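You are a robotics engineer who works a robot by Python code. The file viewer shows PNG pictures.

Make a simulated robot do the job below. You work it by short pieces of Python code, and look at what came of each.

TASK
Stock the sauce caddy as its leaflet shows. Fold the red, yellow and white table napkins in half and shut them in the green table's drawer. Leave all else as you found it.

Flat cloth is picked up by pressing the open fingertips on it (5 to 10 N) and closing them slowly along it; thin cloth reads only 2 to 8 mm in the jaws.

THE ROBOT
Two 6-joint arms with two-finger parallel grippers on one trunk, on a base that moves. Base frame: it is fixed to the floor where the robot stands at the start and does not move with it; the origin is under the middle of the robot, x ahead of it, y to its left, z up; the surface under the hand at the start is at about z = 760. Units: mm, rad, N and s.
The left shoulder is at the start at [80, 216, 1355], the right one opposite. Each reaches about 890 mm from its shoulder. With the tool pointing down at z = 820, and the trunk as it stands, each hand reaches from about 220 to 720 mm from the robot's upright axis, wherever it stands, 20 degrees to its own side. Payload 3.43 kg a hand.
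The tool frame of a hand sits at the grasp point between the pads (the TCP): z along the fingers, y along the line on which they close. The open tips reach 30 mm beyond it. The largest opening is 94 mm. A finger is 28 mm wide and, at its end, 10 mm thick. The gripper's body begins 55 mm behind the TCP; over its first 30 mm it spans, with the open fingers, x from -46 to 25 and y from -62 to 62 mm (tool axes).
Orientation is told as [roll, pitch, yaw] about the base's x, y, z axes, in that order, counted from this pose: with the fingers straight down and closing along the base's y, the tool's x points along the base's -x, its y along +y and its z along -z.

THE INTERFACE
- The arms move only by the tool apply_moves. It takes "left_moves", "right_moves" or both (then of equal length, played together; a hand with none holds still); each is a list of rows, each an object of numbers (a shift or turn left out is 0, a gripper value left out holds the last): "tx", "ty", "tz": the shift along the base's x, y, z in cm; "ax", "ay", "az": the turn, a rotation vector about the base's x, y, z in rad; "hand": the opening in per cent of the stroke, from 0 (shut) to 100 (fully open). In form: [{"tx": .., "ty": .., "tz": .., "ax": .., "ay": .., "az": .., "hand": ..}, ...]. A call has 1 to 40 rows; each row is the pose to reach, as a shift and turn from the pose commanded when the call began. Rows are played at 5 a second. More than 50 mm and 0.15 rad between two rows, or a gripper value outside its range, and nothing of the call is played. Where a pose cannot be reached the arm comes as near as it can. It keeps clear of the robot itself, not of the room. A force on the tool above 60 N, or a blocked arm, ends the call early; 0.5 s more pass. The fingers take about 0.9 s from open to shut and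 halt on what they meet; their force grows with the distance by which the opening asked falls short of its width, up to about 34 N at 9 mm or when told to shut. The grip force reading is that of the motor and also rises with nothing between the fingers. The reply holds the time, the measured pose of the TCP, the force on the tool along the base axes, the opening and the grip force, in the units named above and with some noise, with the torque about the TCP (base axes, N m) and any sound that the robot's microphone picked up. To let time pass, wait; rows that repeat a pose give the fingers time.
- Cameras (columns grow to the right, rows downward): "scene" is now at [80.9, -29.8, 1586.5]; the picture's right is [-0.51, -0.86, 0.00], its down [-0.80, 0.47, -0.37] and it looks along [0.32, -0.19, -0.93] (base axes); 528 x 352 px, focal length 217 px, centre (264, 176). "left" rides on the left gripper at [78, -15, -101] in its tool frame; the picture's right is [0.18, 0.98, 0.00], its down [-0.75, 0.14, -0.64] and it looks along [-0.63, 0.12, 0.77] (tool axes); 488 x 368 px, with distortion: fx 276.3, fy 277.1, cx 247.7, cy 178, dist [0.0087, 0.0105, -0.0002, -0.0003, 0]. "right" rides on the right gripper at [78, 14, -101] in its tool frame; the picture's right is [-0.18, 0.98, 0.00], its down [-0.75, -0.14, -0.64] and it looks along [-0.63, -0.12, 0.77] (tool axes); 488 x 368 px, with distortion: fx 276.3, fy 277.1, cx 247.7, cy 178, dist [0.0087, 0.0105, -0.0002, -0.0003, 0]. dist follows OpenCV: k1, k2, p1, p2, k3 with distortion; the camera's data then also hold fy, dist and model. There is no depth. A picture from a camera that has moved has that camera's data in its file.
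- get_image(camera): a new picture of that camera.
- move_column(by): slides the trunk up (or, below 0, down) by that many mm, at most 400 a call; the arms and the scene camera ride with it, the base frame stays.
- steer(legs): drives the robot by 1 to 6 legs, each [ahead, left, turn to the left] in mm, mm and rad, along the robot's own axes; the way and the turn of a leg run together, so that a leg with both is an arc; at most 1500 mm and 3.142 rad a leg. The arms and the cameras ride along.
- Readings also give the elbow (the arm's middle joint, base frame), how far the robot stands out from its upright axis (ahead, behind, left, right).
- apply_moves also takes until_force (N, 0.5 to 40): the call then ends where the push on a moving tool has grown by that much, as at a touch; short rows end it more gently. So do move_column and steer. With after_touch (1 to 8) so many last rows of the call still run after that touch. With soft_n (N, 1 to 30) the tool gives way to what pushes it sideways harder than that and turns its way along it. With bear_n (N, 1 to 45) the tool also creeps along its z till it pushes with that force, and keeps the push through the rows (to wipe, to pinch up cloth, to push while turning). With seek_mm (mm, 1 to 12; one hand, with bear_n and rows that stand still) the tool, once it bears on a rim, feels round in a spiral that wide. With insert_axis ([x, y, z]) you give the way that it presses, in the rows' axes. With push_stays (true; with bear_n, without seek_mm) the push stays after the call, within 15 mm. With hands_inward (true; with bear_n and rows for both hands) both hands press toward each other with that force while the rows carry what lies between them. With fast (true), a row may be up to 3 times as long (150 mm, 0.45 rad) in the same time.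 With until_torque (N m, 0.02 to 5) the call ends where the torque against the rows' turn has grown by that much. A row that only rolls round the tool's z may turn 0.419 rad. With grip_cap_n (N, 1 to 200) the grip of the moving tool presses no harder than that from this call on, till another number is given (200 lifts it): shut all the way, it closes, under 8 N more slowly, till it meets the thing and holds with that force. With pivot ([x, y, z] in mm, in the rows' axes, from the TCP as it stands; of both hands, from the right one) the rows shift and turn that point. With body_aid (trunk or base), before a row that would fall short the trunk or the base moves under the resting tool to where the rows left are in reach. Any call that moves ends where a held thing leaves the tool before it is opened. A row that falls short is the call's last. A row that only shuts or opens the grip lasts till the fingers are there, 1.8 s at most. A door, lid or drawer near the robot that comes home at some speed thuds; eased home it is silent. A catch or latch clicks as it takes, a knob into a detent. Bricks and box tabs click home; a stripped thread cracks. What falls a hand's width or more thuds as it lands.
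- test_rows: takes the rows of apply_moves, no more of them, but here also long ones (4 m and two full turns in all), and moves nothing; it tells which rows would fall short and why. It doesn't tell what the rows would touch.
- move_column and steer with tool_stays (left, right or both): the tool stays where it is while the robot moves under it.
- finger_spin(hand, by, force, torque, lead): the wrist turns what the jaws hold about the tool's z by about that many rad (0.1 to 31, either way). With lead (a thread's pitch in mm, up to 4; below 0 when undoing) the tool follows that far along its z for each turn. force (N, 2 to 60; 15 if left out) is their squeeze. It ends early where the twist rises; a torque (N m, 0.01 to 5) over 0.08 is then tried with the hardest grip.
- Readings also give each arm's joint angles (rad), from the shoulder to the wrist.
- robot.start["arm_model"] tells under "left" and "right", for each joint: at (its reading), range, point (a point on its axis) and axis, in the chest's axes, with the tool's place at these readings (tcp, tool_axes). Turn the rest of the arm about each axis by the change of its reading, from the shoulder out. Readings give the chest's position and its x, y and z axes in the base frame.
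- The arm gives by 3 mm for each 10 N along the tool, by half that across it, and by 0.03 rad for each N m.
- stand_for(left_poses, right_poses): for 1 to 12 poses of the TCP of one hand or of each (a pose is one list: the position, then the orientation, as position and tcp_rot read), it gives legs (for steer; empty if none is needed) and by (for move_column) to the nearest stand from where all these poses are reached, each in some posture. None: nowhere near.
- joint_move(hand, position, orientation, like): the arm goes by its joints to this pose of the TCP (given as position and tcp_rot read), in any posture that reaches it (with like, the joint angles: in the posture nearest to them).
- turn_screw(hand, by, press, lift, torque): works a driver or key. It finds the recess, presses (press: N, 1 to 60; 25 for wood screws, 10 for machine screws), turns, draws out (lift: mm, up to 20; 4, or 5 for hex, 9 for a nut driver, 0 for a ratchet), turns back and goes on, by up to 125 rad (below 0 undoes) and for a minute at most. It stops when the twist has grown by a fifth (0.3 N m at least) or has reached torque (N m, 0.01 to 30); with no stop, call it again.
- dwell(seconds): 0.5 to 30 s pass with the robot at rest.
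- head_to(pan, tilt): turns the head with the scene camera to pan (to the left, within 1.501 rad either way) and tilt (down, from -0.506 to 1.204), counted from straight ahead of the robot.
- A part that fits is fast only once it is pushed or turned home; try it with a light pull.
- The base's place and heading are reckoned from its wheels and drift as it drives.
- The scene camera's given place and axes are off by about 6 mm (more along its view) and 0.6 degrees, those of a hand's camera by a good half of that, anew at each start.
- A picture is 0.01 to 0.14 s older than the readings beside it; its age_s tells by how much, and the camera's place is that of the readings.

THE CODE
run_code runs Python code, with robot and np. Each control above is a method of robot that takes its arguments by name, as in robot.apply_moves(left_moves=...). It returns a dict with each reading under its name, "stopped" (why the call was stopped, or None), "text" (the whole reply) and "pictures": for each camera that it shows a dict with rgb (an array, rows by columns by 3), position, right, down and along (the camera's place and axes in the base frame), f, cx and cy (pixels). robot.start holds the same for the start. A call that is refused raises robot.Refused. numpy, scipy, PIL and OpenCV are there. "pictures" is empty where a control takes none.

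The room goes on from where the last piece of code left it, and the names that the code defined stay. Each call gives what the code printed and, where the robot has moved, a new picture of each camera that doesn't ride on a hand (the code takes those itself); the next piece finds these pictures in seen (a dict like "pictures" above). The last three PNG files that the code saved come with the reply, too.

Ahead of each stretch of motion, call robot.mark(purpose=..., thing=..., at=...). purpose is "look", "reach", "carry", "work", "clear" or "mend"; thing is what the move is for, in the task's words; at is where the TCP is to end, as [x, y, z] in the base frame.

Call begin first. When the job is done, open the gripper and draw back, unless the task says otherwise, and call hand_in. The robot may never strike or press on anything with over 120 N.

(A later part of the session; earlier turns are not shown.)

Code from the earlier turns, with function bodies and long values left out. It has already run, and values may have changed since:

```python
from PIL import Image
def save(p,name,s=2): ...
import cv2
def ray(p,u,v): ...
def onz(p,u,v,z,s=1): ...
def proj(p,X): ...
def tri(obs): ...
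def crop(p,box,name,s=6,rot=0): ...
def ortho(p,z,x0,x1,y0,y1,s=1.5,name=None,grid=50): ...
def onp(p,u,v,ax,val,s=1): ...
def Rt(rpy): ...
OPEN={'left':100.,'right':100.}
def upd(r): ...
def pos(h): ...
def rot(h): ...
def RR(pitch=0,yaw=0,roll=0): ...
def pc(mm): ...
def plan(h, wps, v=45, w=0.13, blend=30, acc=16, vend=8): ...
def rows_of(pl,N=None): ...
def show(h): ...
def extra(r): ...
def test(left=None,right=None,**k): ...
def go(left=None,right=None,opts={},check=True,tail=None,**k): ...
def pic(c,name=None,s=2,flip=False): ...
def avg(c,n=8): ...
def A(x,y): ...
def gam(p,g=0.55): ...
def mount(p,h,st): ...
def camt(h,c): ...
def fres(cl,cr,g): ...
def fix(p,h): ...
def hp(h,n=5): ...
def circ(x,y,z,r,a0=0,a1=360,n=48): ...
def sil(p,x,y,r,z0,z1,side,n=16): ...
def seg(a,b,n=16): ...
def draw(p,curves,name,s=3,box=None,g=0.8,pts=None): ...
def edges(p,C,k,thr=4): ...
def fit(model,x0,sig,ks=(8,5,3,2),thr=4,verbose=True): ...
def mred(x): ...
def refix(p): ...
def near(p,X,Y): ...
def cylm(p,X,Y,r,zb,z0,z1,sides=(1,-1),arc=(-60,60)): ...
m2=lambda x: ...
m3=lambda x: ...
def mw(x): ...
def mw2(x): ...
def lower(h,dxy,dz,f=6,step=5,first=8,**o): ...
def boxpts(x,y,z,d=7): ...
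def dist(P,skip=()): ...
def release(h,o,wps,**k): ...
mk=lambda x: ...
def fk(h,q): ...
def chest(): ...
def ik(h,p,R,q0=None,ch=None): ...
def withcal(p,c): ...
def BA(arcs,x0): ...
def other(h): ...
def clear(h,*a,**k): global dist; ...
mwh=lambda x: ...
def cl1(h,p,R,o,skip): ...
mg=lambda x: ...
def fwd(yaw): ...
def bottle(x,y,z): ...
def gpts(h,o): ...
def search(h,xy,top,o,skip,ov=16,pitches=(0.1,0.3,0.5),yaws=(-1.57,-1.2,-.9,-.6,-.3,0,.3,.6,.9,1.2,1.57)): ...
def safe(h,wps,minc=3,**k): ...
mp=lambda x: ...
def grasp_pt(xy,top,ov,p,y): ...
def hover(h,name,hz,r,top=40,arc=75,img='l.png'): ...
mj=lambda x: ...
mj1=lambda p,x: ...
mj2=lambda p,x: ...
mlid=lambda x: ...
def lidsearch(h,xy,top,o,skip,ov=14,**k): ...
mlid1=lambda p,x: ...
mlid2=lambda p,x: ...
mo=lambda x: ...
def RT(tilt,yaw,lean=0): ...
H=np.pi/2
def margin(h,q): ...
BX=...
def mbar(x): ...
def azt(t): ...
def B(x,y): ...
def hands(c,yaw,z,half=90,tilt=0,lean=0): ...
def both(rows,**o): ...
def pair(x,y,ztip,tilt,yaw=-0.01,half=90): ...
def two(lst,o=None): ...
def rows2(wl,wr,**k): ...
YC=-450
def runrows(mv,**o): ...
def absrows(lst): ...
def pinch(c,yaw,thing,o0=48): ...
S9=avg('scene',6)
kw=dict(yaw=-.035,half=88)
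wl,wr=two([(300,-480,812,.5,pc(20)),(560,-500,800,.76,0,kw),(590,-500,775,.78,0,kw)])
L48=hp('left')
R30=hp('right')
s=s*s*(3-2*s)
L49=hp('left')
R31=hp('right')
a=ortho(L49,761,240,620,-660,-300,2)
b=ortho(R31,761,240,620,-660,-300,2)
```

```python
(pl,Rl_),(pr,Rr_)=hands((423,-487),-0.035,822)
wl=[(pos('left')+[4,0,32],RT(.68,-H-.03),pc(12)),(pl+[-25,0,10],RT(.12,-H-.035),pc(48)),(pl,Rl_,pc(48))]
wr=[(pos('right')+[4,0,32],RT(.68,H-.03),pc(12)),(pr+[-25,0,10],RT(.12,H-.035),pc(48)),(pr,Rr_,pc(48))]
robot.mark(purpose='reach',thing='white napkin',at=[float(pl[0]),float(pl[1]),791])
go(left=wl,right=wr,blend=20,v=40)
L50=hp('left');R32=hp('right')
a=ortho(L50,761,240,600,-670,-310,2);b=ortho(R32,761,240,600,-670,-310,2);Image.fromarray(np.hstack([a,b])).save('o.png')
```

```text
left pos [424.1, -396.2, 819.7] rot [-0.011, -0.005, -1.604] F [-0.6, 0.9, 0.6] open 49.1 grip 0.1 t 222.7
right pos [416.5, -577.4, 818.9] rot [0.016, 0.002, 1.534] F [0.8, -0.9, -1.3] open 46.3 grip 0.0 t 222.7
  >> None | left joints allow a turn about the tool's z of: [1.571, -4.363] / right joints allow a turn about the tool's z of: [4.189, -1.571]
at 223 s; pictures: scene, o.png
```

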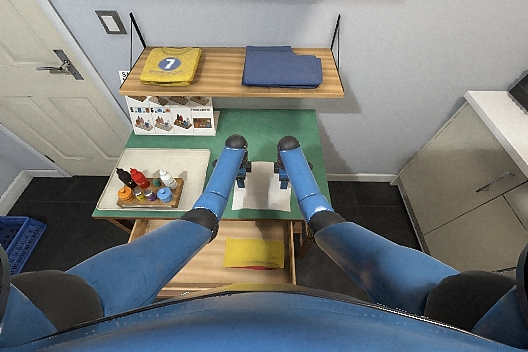

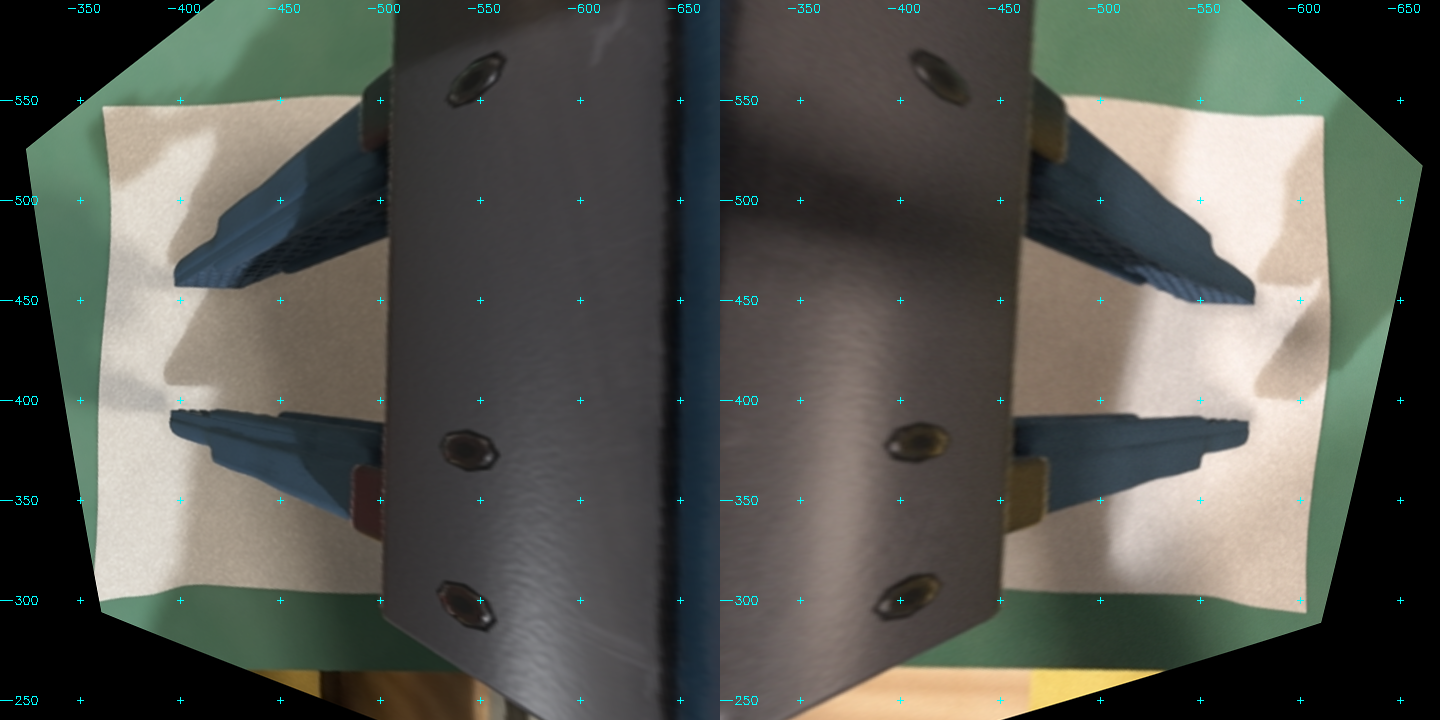

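```python
c=(422.8,-487.5)
(pl,Rl_),(pr,Rr_)=hands(c,-0.032,794,half=90.5)
go(left=[(pl,Rl_)],right=[(pr,Rr_)],v=20)
robot.mark(purpose='work',thing='white napkin',at=[float(pl[0]),float(pl[1]),790])
r=both([dict(tz=0)]*5,bear_n=7,grip_cap_n=200)
r=both([dict(hand=pc(o)) for o in (42,35,28,21,14,7,0,0)],bear_n=7);OPEN.update(left=0.,right=0.)
L51=hp('left');R33=hp('right');x,y=423,-487
a=ortho(L51,762,x-180,x+180,y-180,y+180,2);b=ortho(R33,762,x-180,x+180,y-180,y+180,2);Image.fromarray(np.hstack([a,b])).save('o.png')
Image.fromarray(np.hstack([gam(q,1.)['rgb'][40:160,190:310] for q in (L51,R33)])).resize((1440,720),Image.BICUBIC).save('a.png')
```

```text
left pos [425.8, -396.9, 793.4] rot [-0.004, 0.005, -1.604] F [1.0, 0.7, 0.8] open 49.1 grip 0.1 t 223.6
right pos [420.6, -578.3, 793.9] rot [0.002, 0.002, 1.536] F [0.9, 0.3, 0.3] open 46.3 grip 0.0 t 223.6
  >> None | left joints allow a turn about the tool's z of: [1.571, -4.363] / right joints allow a turn about the tool's z of: [4.189, -1.571]
left pos [425.8, -397.1, 791.1] rot [0.0, 0.005, -1.606] F [0.8, 2.0, 6.3] open 48.0 grip 0.0 t 225.0
right pos [420.6, -578.4, 790.6] rot [0.0, 0.003, 1.534] F [-0.6, -0.3, 6.2] open 46.4 grip 0.1 t 225.0
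  >> None | left joints allow a turn about the tool's z of: [1.571, -4.363] / right joints allow a turn about the tool's z of: [4.189, -1.571]
left pos [425.0, -397.8, 791.1] rot [0.004, 0.005, -1.606] F [0.4, -0.8, 7.7] open 2.3 grip 5.3 t 233.0
right pos [420.2, -577.6, 790.7] rot [-0.007, 0.004, 1.538] F [0.6, -0.8, 6.5] open 2.2 grip 22.0 t 233.0
  >> None | left joints allow a turn about the tool's z of: [1.571, -4.363] / right joints allow a turn about the tool's z of: [4.189, -1.571]
at 233 s; pictures: scene, o.png, a.png
```

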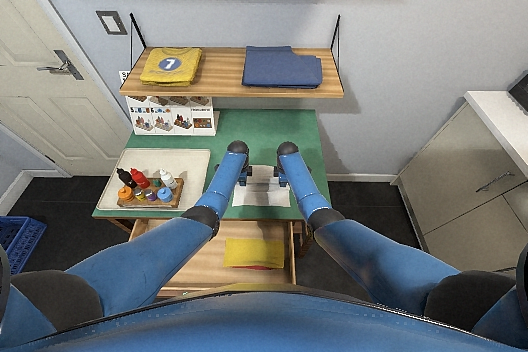

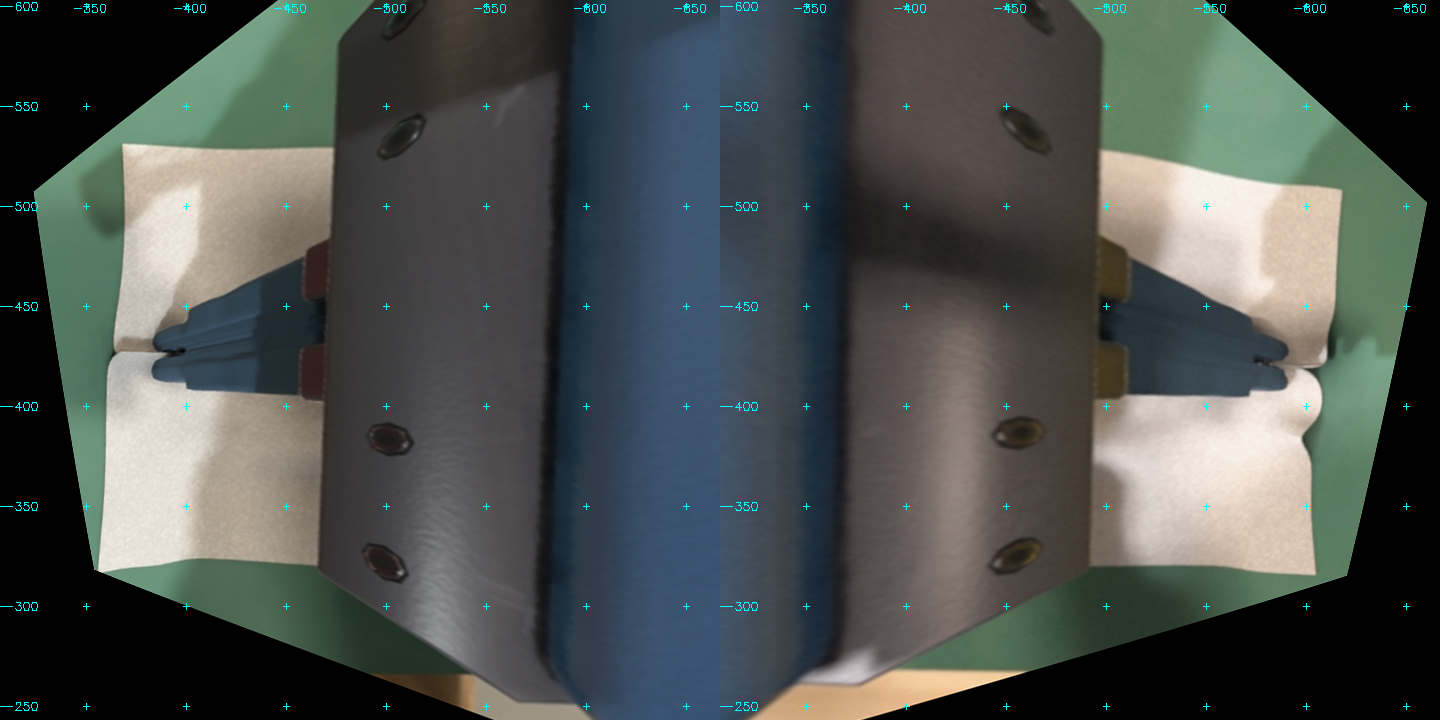

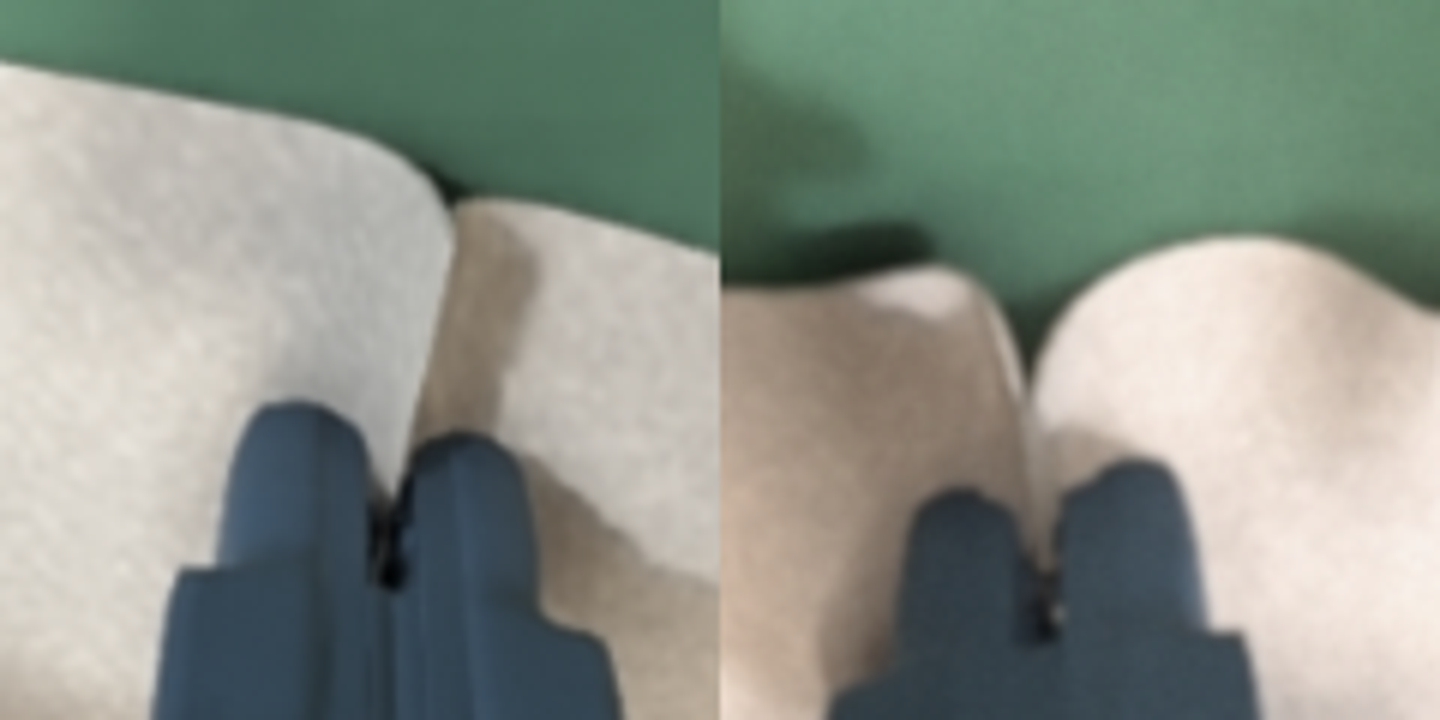

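```python
robot.mark(purpose='carry',thing='white napkin',at=[97,YC+90,694])
kw=dict(yaw=-.032,half=90)
wl,wr=two([(422.6,-487.5,790,.03,None,kw),(412,-484,884,.22,None,kw),(212,YC-5,888,.45),(218,YC,815,.43)])
r=go(left=wl,right=wr,blend=[10,35,30],v=22,acc=5)
L52=hp('left');R34=hp('right')
save(gam(L52,1.),'l.png',2);save(gam(R34,.9),'r.png',2)
```

```text
left pos [206.3, -359.3, 838.4] rot [0.428, -0.005, -1.58] F [-0.1, -0.8, 1.2] open 2.2 grip 5.3 t 237.7
right pos [204.7, -540.3, 837.9] rot [-0.428, -0.005, 1.562] F [-0.7, -0.3, 0.3] open 2.0 grip 22.7 t 237.7
  >> None | left joints allow a turn about the tool's z of: [1.745, -4.189] / right joints allow a turn about the tool's z of: [3.84, -2.094]
at 238 s; pictures: scene, l.png, r.png
```

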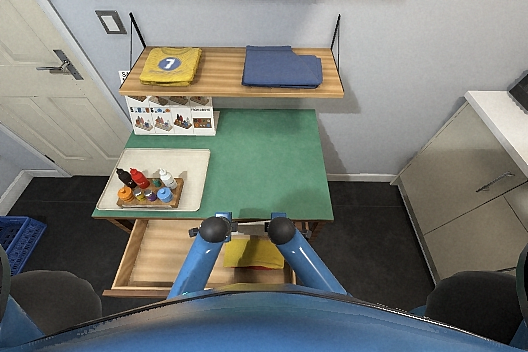

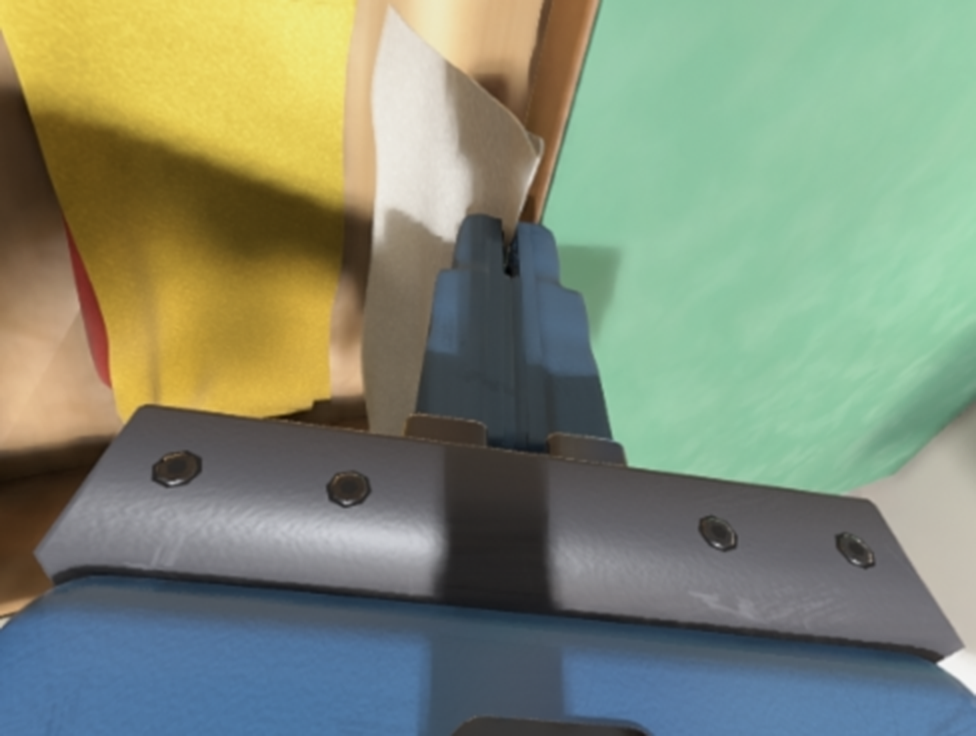

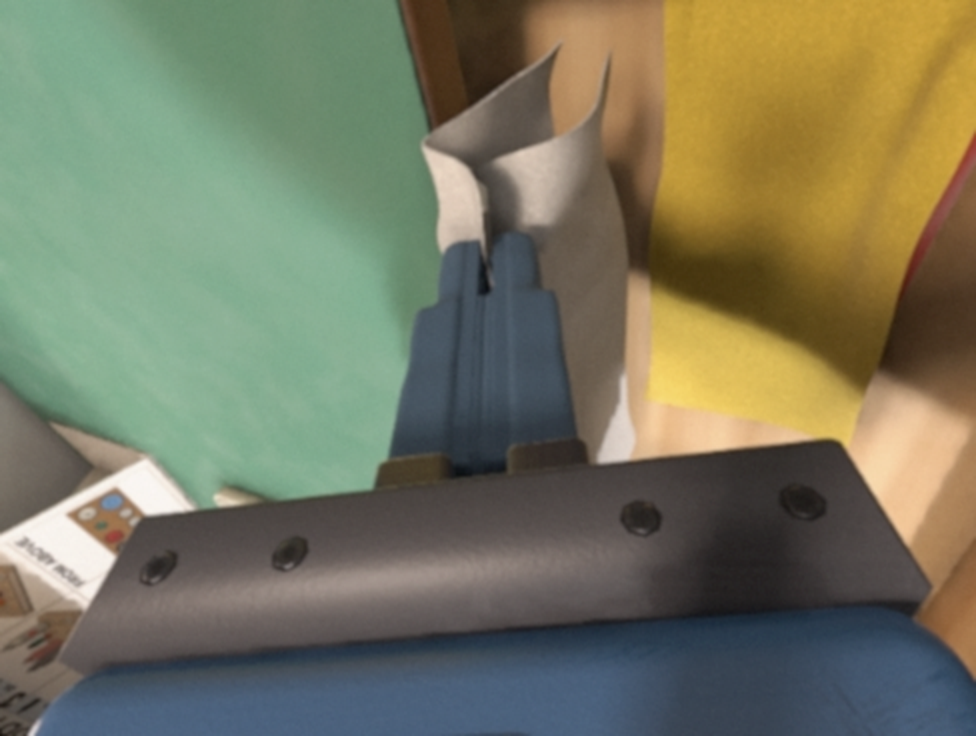

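```python
wl,wr=two([(226,YC,790,.43),(238,YC,760,.43),(126,YC,667,.45),(114,YC,665,.43)])
r=go(left=wl,right=wr,blend=[12,10,6],v=12,acc=5)
L53=hp('left');R35=hp('right');S11=avg('scene',4)
save(gam(L53,1.3),'l.png',2);save(gam(R35,.9),'r.png',2);crop(gam(S11,1.),(180,190,350,310),'s.png',6)
```

```text
left pos [102.2, -359.7, 691.7] rot [0.429, 0.005, -1.58] F [0.0, -1.6, 1.7] open 2.2 grip 5.0 t 241.9
right pos [100.9, -539.9, 692.3] rot [-0.429, 0.004, 1.56] F [0.5, -0.3, 0.3] open 2.0 grip 22.5 t 241.9
  >> None | left joints allow a turn about the tool's z of: [2.094, -3.665] / right joints allow a turn about the tool's z of: [3.316, -2.443]
at 242 s; pictures: scene, l.png, r.png, s.png
```

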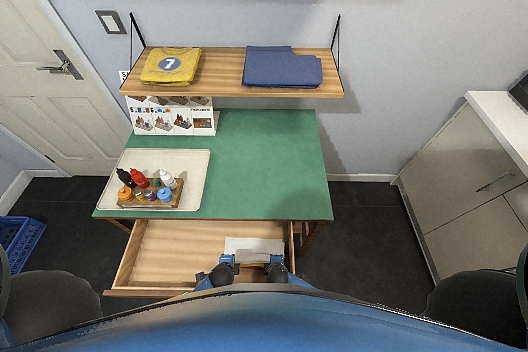

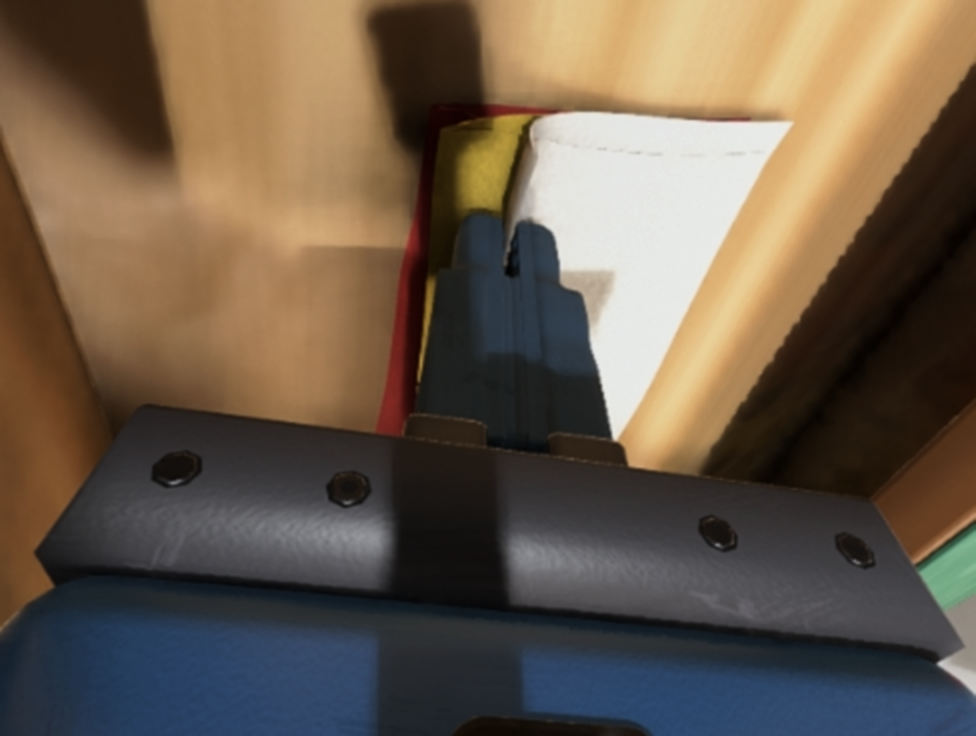

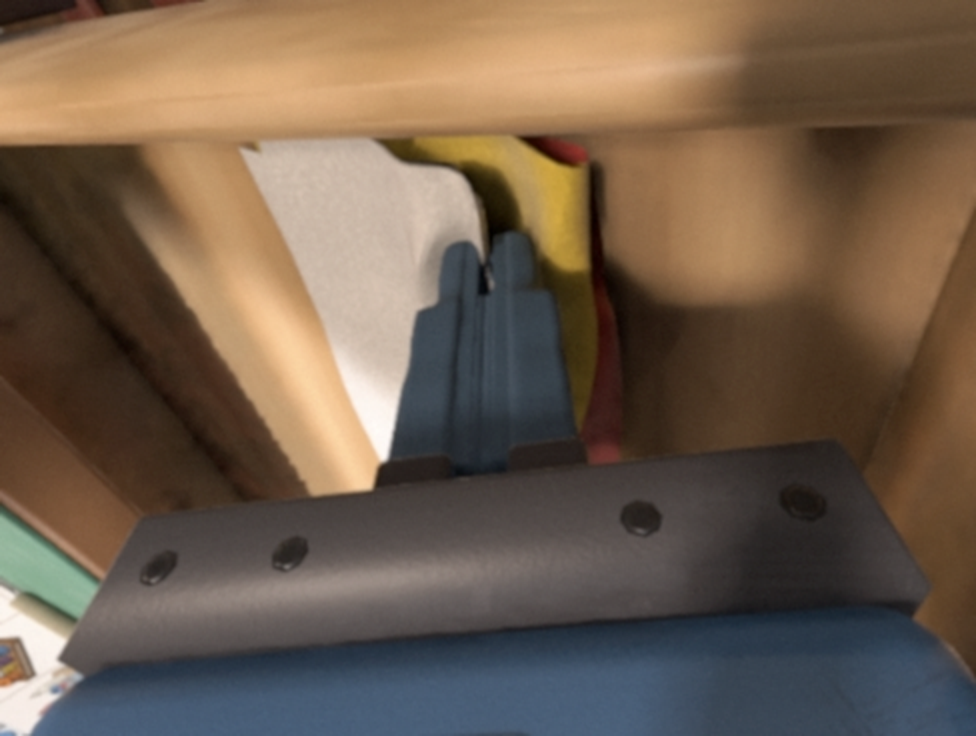

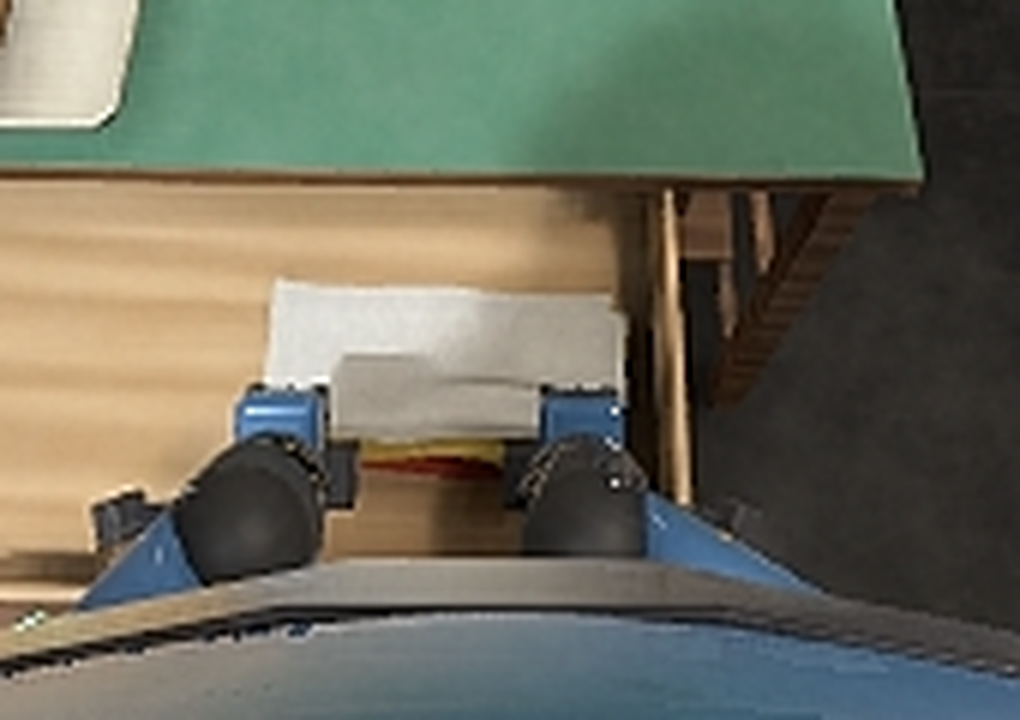

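```python
import inspect
for h in ('left','right'):
    print(h,pos(h),rot(h).as_rotvec() if hasattr(rot(h),'as_rotvec') else rot(h))
print(OPEN)
```

```text
left [ 102.2 -359.7  691.7] [ 0.34 -0.33 -1.55]
right [ 100.9 -539.9  692.3] [-0.34 -0.33  1.53]
{'left': 0.0, 'right': 0.0}
at 242 s; pictures: none, as the robot has not moved
```

```python
robot.mark(purpose='clear',thing='white table napkin',at=[133,-360,809])
lst=[(110,YC,665,.41,0),(110,YC,665,.41,22),(106,YC,669,.39,22),(102,YC,676,.36,24),(100,YC,690,.33,28),(104,YC,710,.32,34),(114,YC,736,.3,40),(130,YC,762,.3,46),(142,YC,780,.3,50)]
r=runrows(absrows(lst))
pl=hp('left');pr=hp('right')
a=ortho(pl,660,20,300,-620,-280,2.0);b=ortho(pr,660,20,300,-620,-280,2.0)
Image.fromarray(np.hstack([a,b])).save('o.png')
Image.fromarray(np.hstack([pl['rgb'],pr['rgb']])).save('h.png')
```

```text
left pos [134.6, -359.9, 809.2] rot [0.295, -0.007, -1.581] F [0.8, -0.1, 1.0] open 50.2 grip 0.1 t 244.7
right pos [131.7, -540.3, 808.6] rot [-0.3, -0.004, 1.562] F [-1.8, 0.7, -1.8] open 50.2 grip 0.0 t 244.7
  >> None | left joints allow a turn about the tool's z of: [1.745, -4.014] / right joints allow a turn about the tool's z of: [3.665, -2.094]
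at 245 s; pictures: scene, o.png, h.png
```

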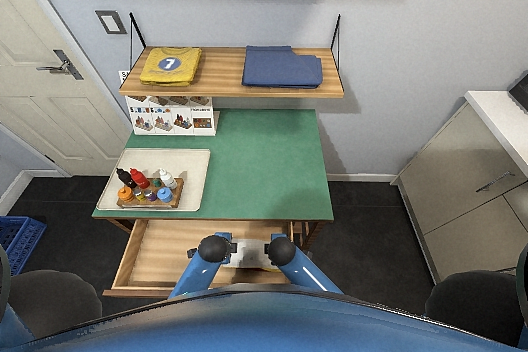

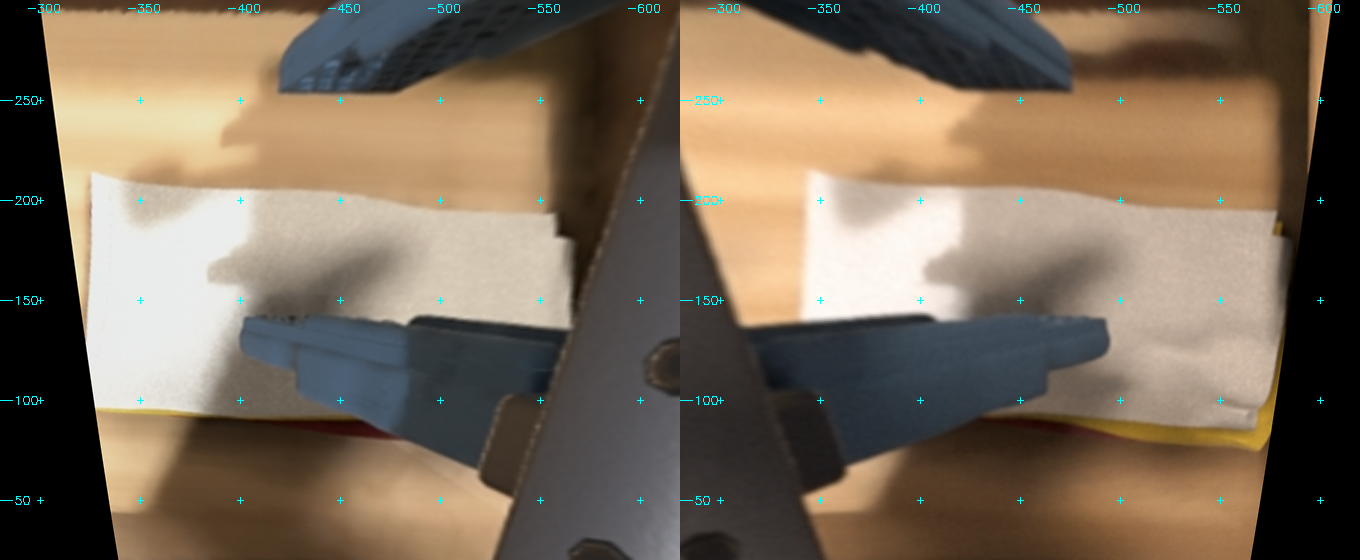

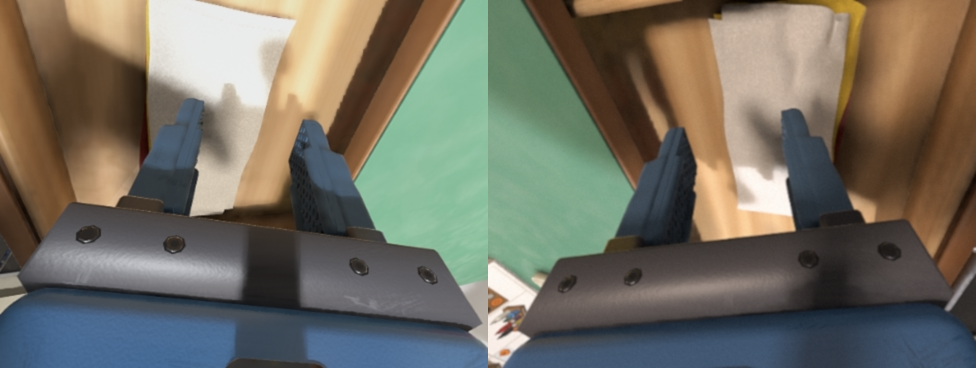

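```python
print(BX if not isinstance(BX,dict) else {k:v for k,v in BX.items()})
wl=[(np.array([50,-315,812.]),RT(0.12,-H),pc(36)),(np.array([-46,-279,772.]),RT(-0.08,-H),pc(28))]
wr=[(np.array([130,-700,870.]),RT(0.25,H*0.7),100)]
clear('left',wl);clear('right',wr)
```

```text
{'shelf': ((606, 980), (-795, 42), (1072, 1108)), 'table': ((256, 960), (-780, 215), (731, 761)), 'caddy': ((308, 443), (-134, 107), (760, 794)), 'tray': ((296, 635), (-232, 208), (760, 776)), 'dfront': ((-17, 14), (-650, 95), (633, 730)), 'dright': ((0, 270), (-612, -595), (640, 716)), 'dleft': ((0, 270), (42, 62), (640, 716)), 'dfloor': ((0, 400), (-615, 62), (632, 642))}
finger-dfront 13 at [ -42. -281.  774.]
clear
at 245 s; pictures: none, as the robot has not moved
```

```python
robot.mark(purpose='reach',thing="green table's drawer handle",at=[-50,-278,697])
r=go(left=wl,right=wr)
p=hp('left')
im=np.ascontiguousarray(p['rgb'].copy())
for y in np.linspace(-211,-347,8):
    u=proj(p,np.array([[-51.5,y,680.]]))[0];cv2.circle(im,(int(round(u[0])),int(round(u[1]))),2,(255,0,0),-1)
Image.fromarray(im).resize((976,736),Image.BICUBIC).save('h.png')
ortho(p,680,-120,40,-400,-180,4,'o.png',grid=20)
s=avg('scene',6)
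Image.fromarray(np.asarray(s['rgb']).astype(np.uint8)[190:310,90:350]).resize((1300,600),Image.BICUBIC).save('s.png')
```

```text
left pos [-47.0, -279.4, 771.9] rot [-0.073, 0.002, -1.569] F [-0.2, -0.5, 0.0] open 27.8 grip 0.1 t 246.6
right pos [130.1, -700.1, 870.8] rot [-0.222, -0.115, 1.114] F [-0.6, -0.3, -0.4] open 94.0 grip 0.0 t 246.6
  >> None | left joints allow a turn about the tool's z of: [1.396, -4.538] / right joints allow a turn about the tool's z of: [4.014, -1.92]
at 247 s; pictures: scene, h.png, o.png, s.png
```

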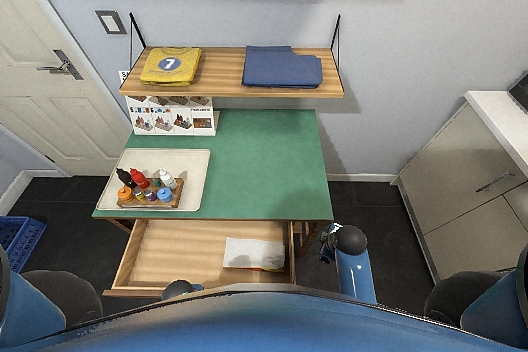

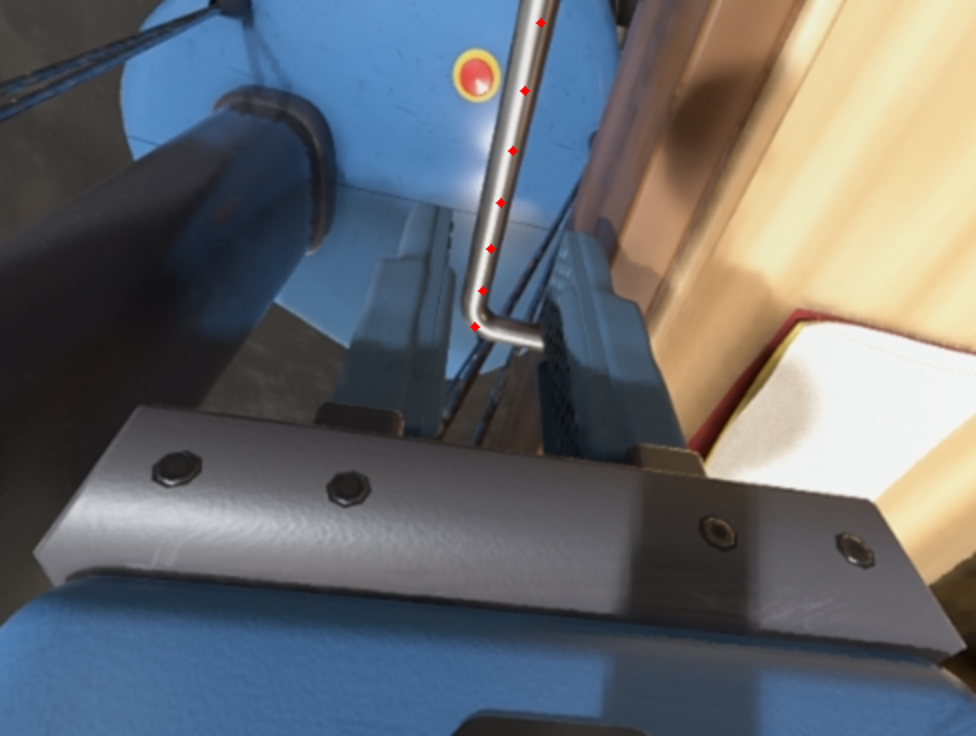

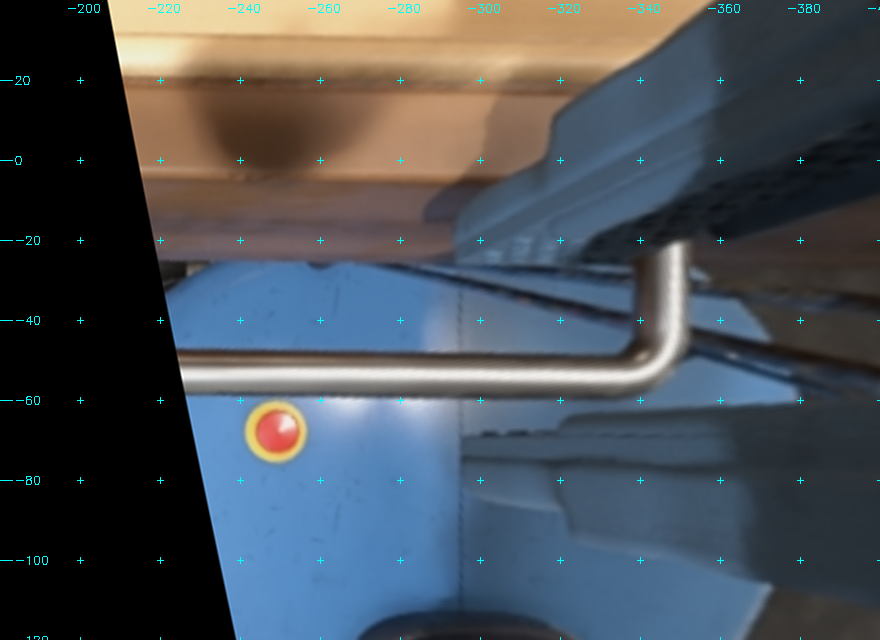

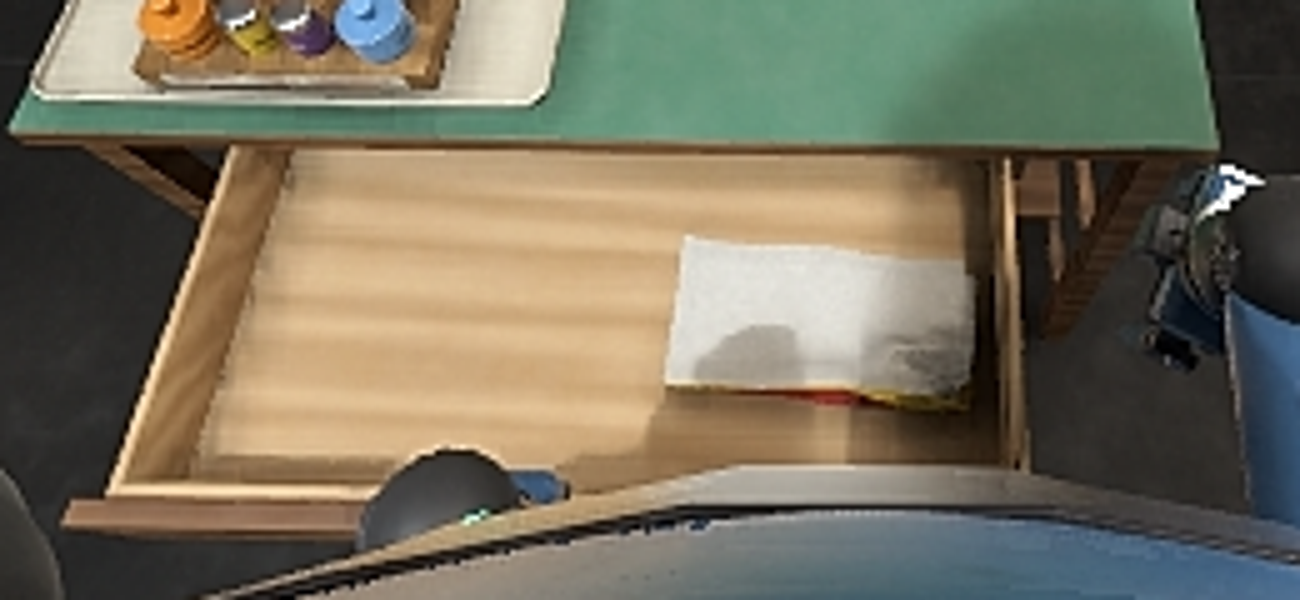

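```python
w=[(np.array([-51.2,-278.4,745.]),RT(-0.08,-H),pc(26)),(np.array([-51.2,-278.4,696.]),RT(-0.08,-H),pc(26),18)]
clear('left',w)
robot.mark(purpose='reach',thing="green table's drawer handle",at=[-51,-278,696])
r=go(left=w,v=30,tail=0,opts=dict(grip_cap_n=18))
p=hp('left');Image.fromarray(p['rgb']).resize((976,736),Image.BICUBIC).save('h.png')
```

```text
finger-dfront 5 at [ -51. -278.  696.]; body-dfront 16 at [ -51. -278.  696.]
left pos [-50.3, -278.4, 696.1] rot [-0.082, 0.002, -1.573] F [-0.5, 0.0, 0.3] open 11.9 grip 15.9 t 249.1
  >> None | left joints allow a turn about the tool's z of: [1.396, -4.538]
at 249 s; pictures: scene, h.png
```

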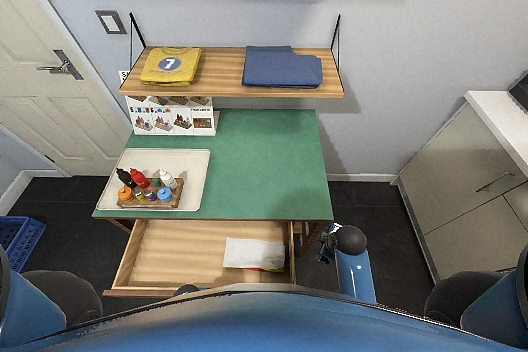

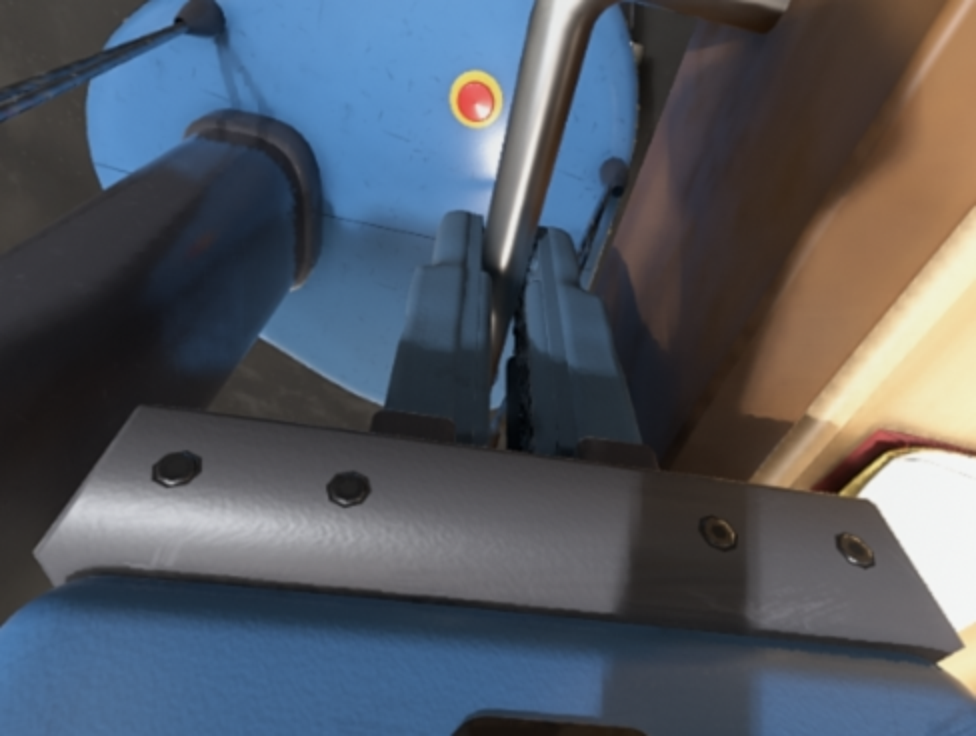

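```python
def barp(x,t):
    b=np.array([x,np.interp(x,[-51.5,226.7],[-278.4,-281.6]),np.interp(x,[-51.5,226.7],[681.2,680.6])])
    return (b-15*azt(t),RT(t,-H),0)
w=[barp(0,.04),barp(105,.3),barp(204,.5)]
robot.mark(purpose='work',thing="green table's drawer",at=[220,-282,694])
r=go(left=w,v=20,acc=6,vend=5)
print(r['text'][:900])
p=hp('left');Image.fromarray(p['rgb']).resize((976,736),Image.BICUBIC).save('h.png')
```

```text
left pos [193.2, -281.2, 692.7] rot [0.485, -0.002, -1.574] F [-6.9, 0.1, 1.6] open 11.9 grip 17.2 t 252.3
  >> None | left joints allow a turn about the tool's z of: [1.396, -4.538]
time: 252.3
left_position: [193.2, -281.2, 692.7]
left_tcp_rot: [0.485, -0.002, -1.574]
left_wrist_force: [-6.9, 0.1, 1.6]
left_moment: [-0.19, 0.16, 0.18]
left_opening: 11.9
left_gripper_force: 17.2
left_joint angles: [-0.023, -0.379, 0.0, 1.649, -0.009, -0.785, -1.548]
left_elbow: [-194.0, -274.0, 1004.0]
right_position: [129.6, -700.0, 870.5]
right_tcp_rot: [-0.223, -0.113, 1.114]
right_wrist_force: [0.0, -0.9, -0.3]
right_moment: [0.25, -0.19, -0.04]
right_opening: 94.0
right_gripper_force: 0.1
right_joint angles: [-0.042, -0.503, 0.0, 2.349, -0.01, -1.597, -1.058]
right_elbow: [-236.0, -714.0, 1019.0]
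left joints allow a turn about the tool's z of: [1.396, -4.538]
trunk travel left (down, up): [-687.0, 153.0]
robot x, y, heading: [-171.5, -492.5, -0.002]
stands out: [400.0, 390.0, 340.0, 350.0]
chest position: [-174.9, -492.4, 1353.7]
chest axes: [[1.0, 0.0024, 0.0005], [-0.0024, 1.
at 252 s; pictures: scene, h.png
```

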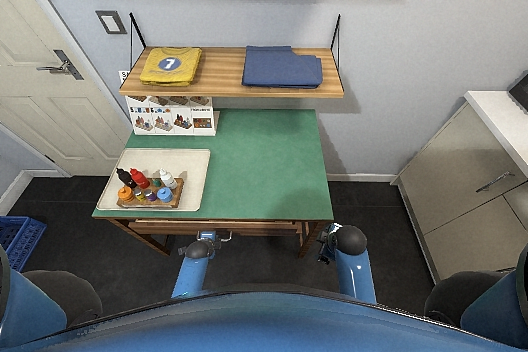

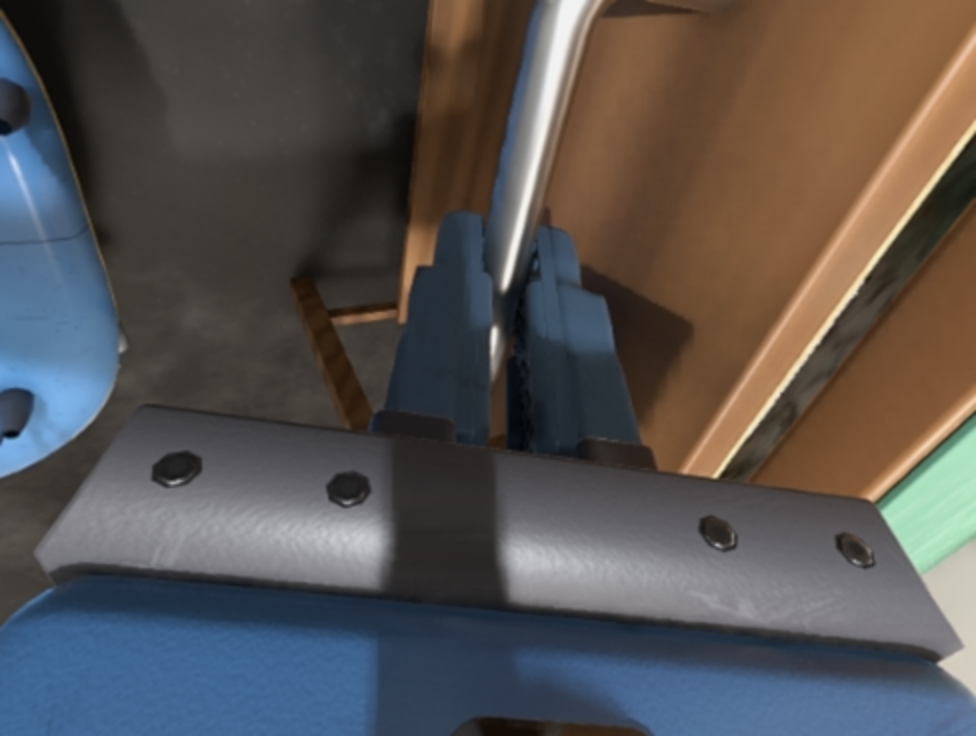

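```python
xs=[.4,.9,1.4,1.8,2.15,2.4,2.6,2.8,2.95,3.1,3.25,3.4]
r=upd(robot.apply_moves(left_moves=[dict(tx=x,ty=-0.012*x) for x in xs],until_force=9));show('left');extra(r)
print(r['text'][-500:])
p=hp('left');Image.fromarray(p['rgb']).resize((976,736),Image.BICUBIC).save('h.png')
```

```text
left pos [221.2, -281.6, 692.7] rot [0.489, -0.002, -1.574] F [-3.6, 1.1, 2.2] open 11.9 grip 17.6 t 255.2
  >> stopped in row 12 (left hand): the force on the tool changed by as much as was asked; the commanded pose now lies on the row's line, as far along as the tool got | left joints allow a turn about the tool's z of: [1.396, -4.538] / heard: thud / stopped in row 12 (left hand): the force on the tool changed by as much as was asked; the commanded pose now lies on the row's line, as far along as the tool got
urn about the tool's z of: [1.396, -4.538]
trunk travel left (down, up): [-685.0, 155.0]
robot x, y, heading: [-171.1, -492.5, -0.002]
stands out: [420.0, 390.0, 340.0, 350.0]
chest position: [-174.0, -492.3, 1353.7]
chest axes: [[1.0, 0.0022, 0.0001], [-0.0022, 1.0, 0.0], [-0.0001, 0.0, 1.0]]
head pan, tilt: [-0.002, 0.998]
heard: thud
stopped in row 12 (left hand): the force on the tool changed by as much as was asked; the commanded pose now lies on the row's line, as far along as the tool got
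at 255 s; pictures: scene, h.png
```

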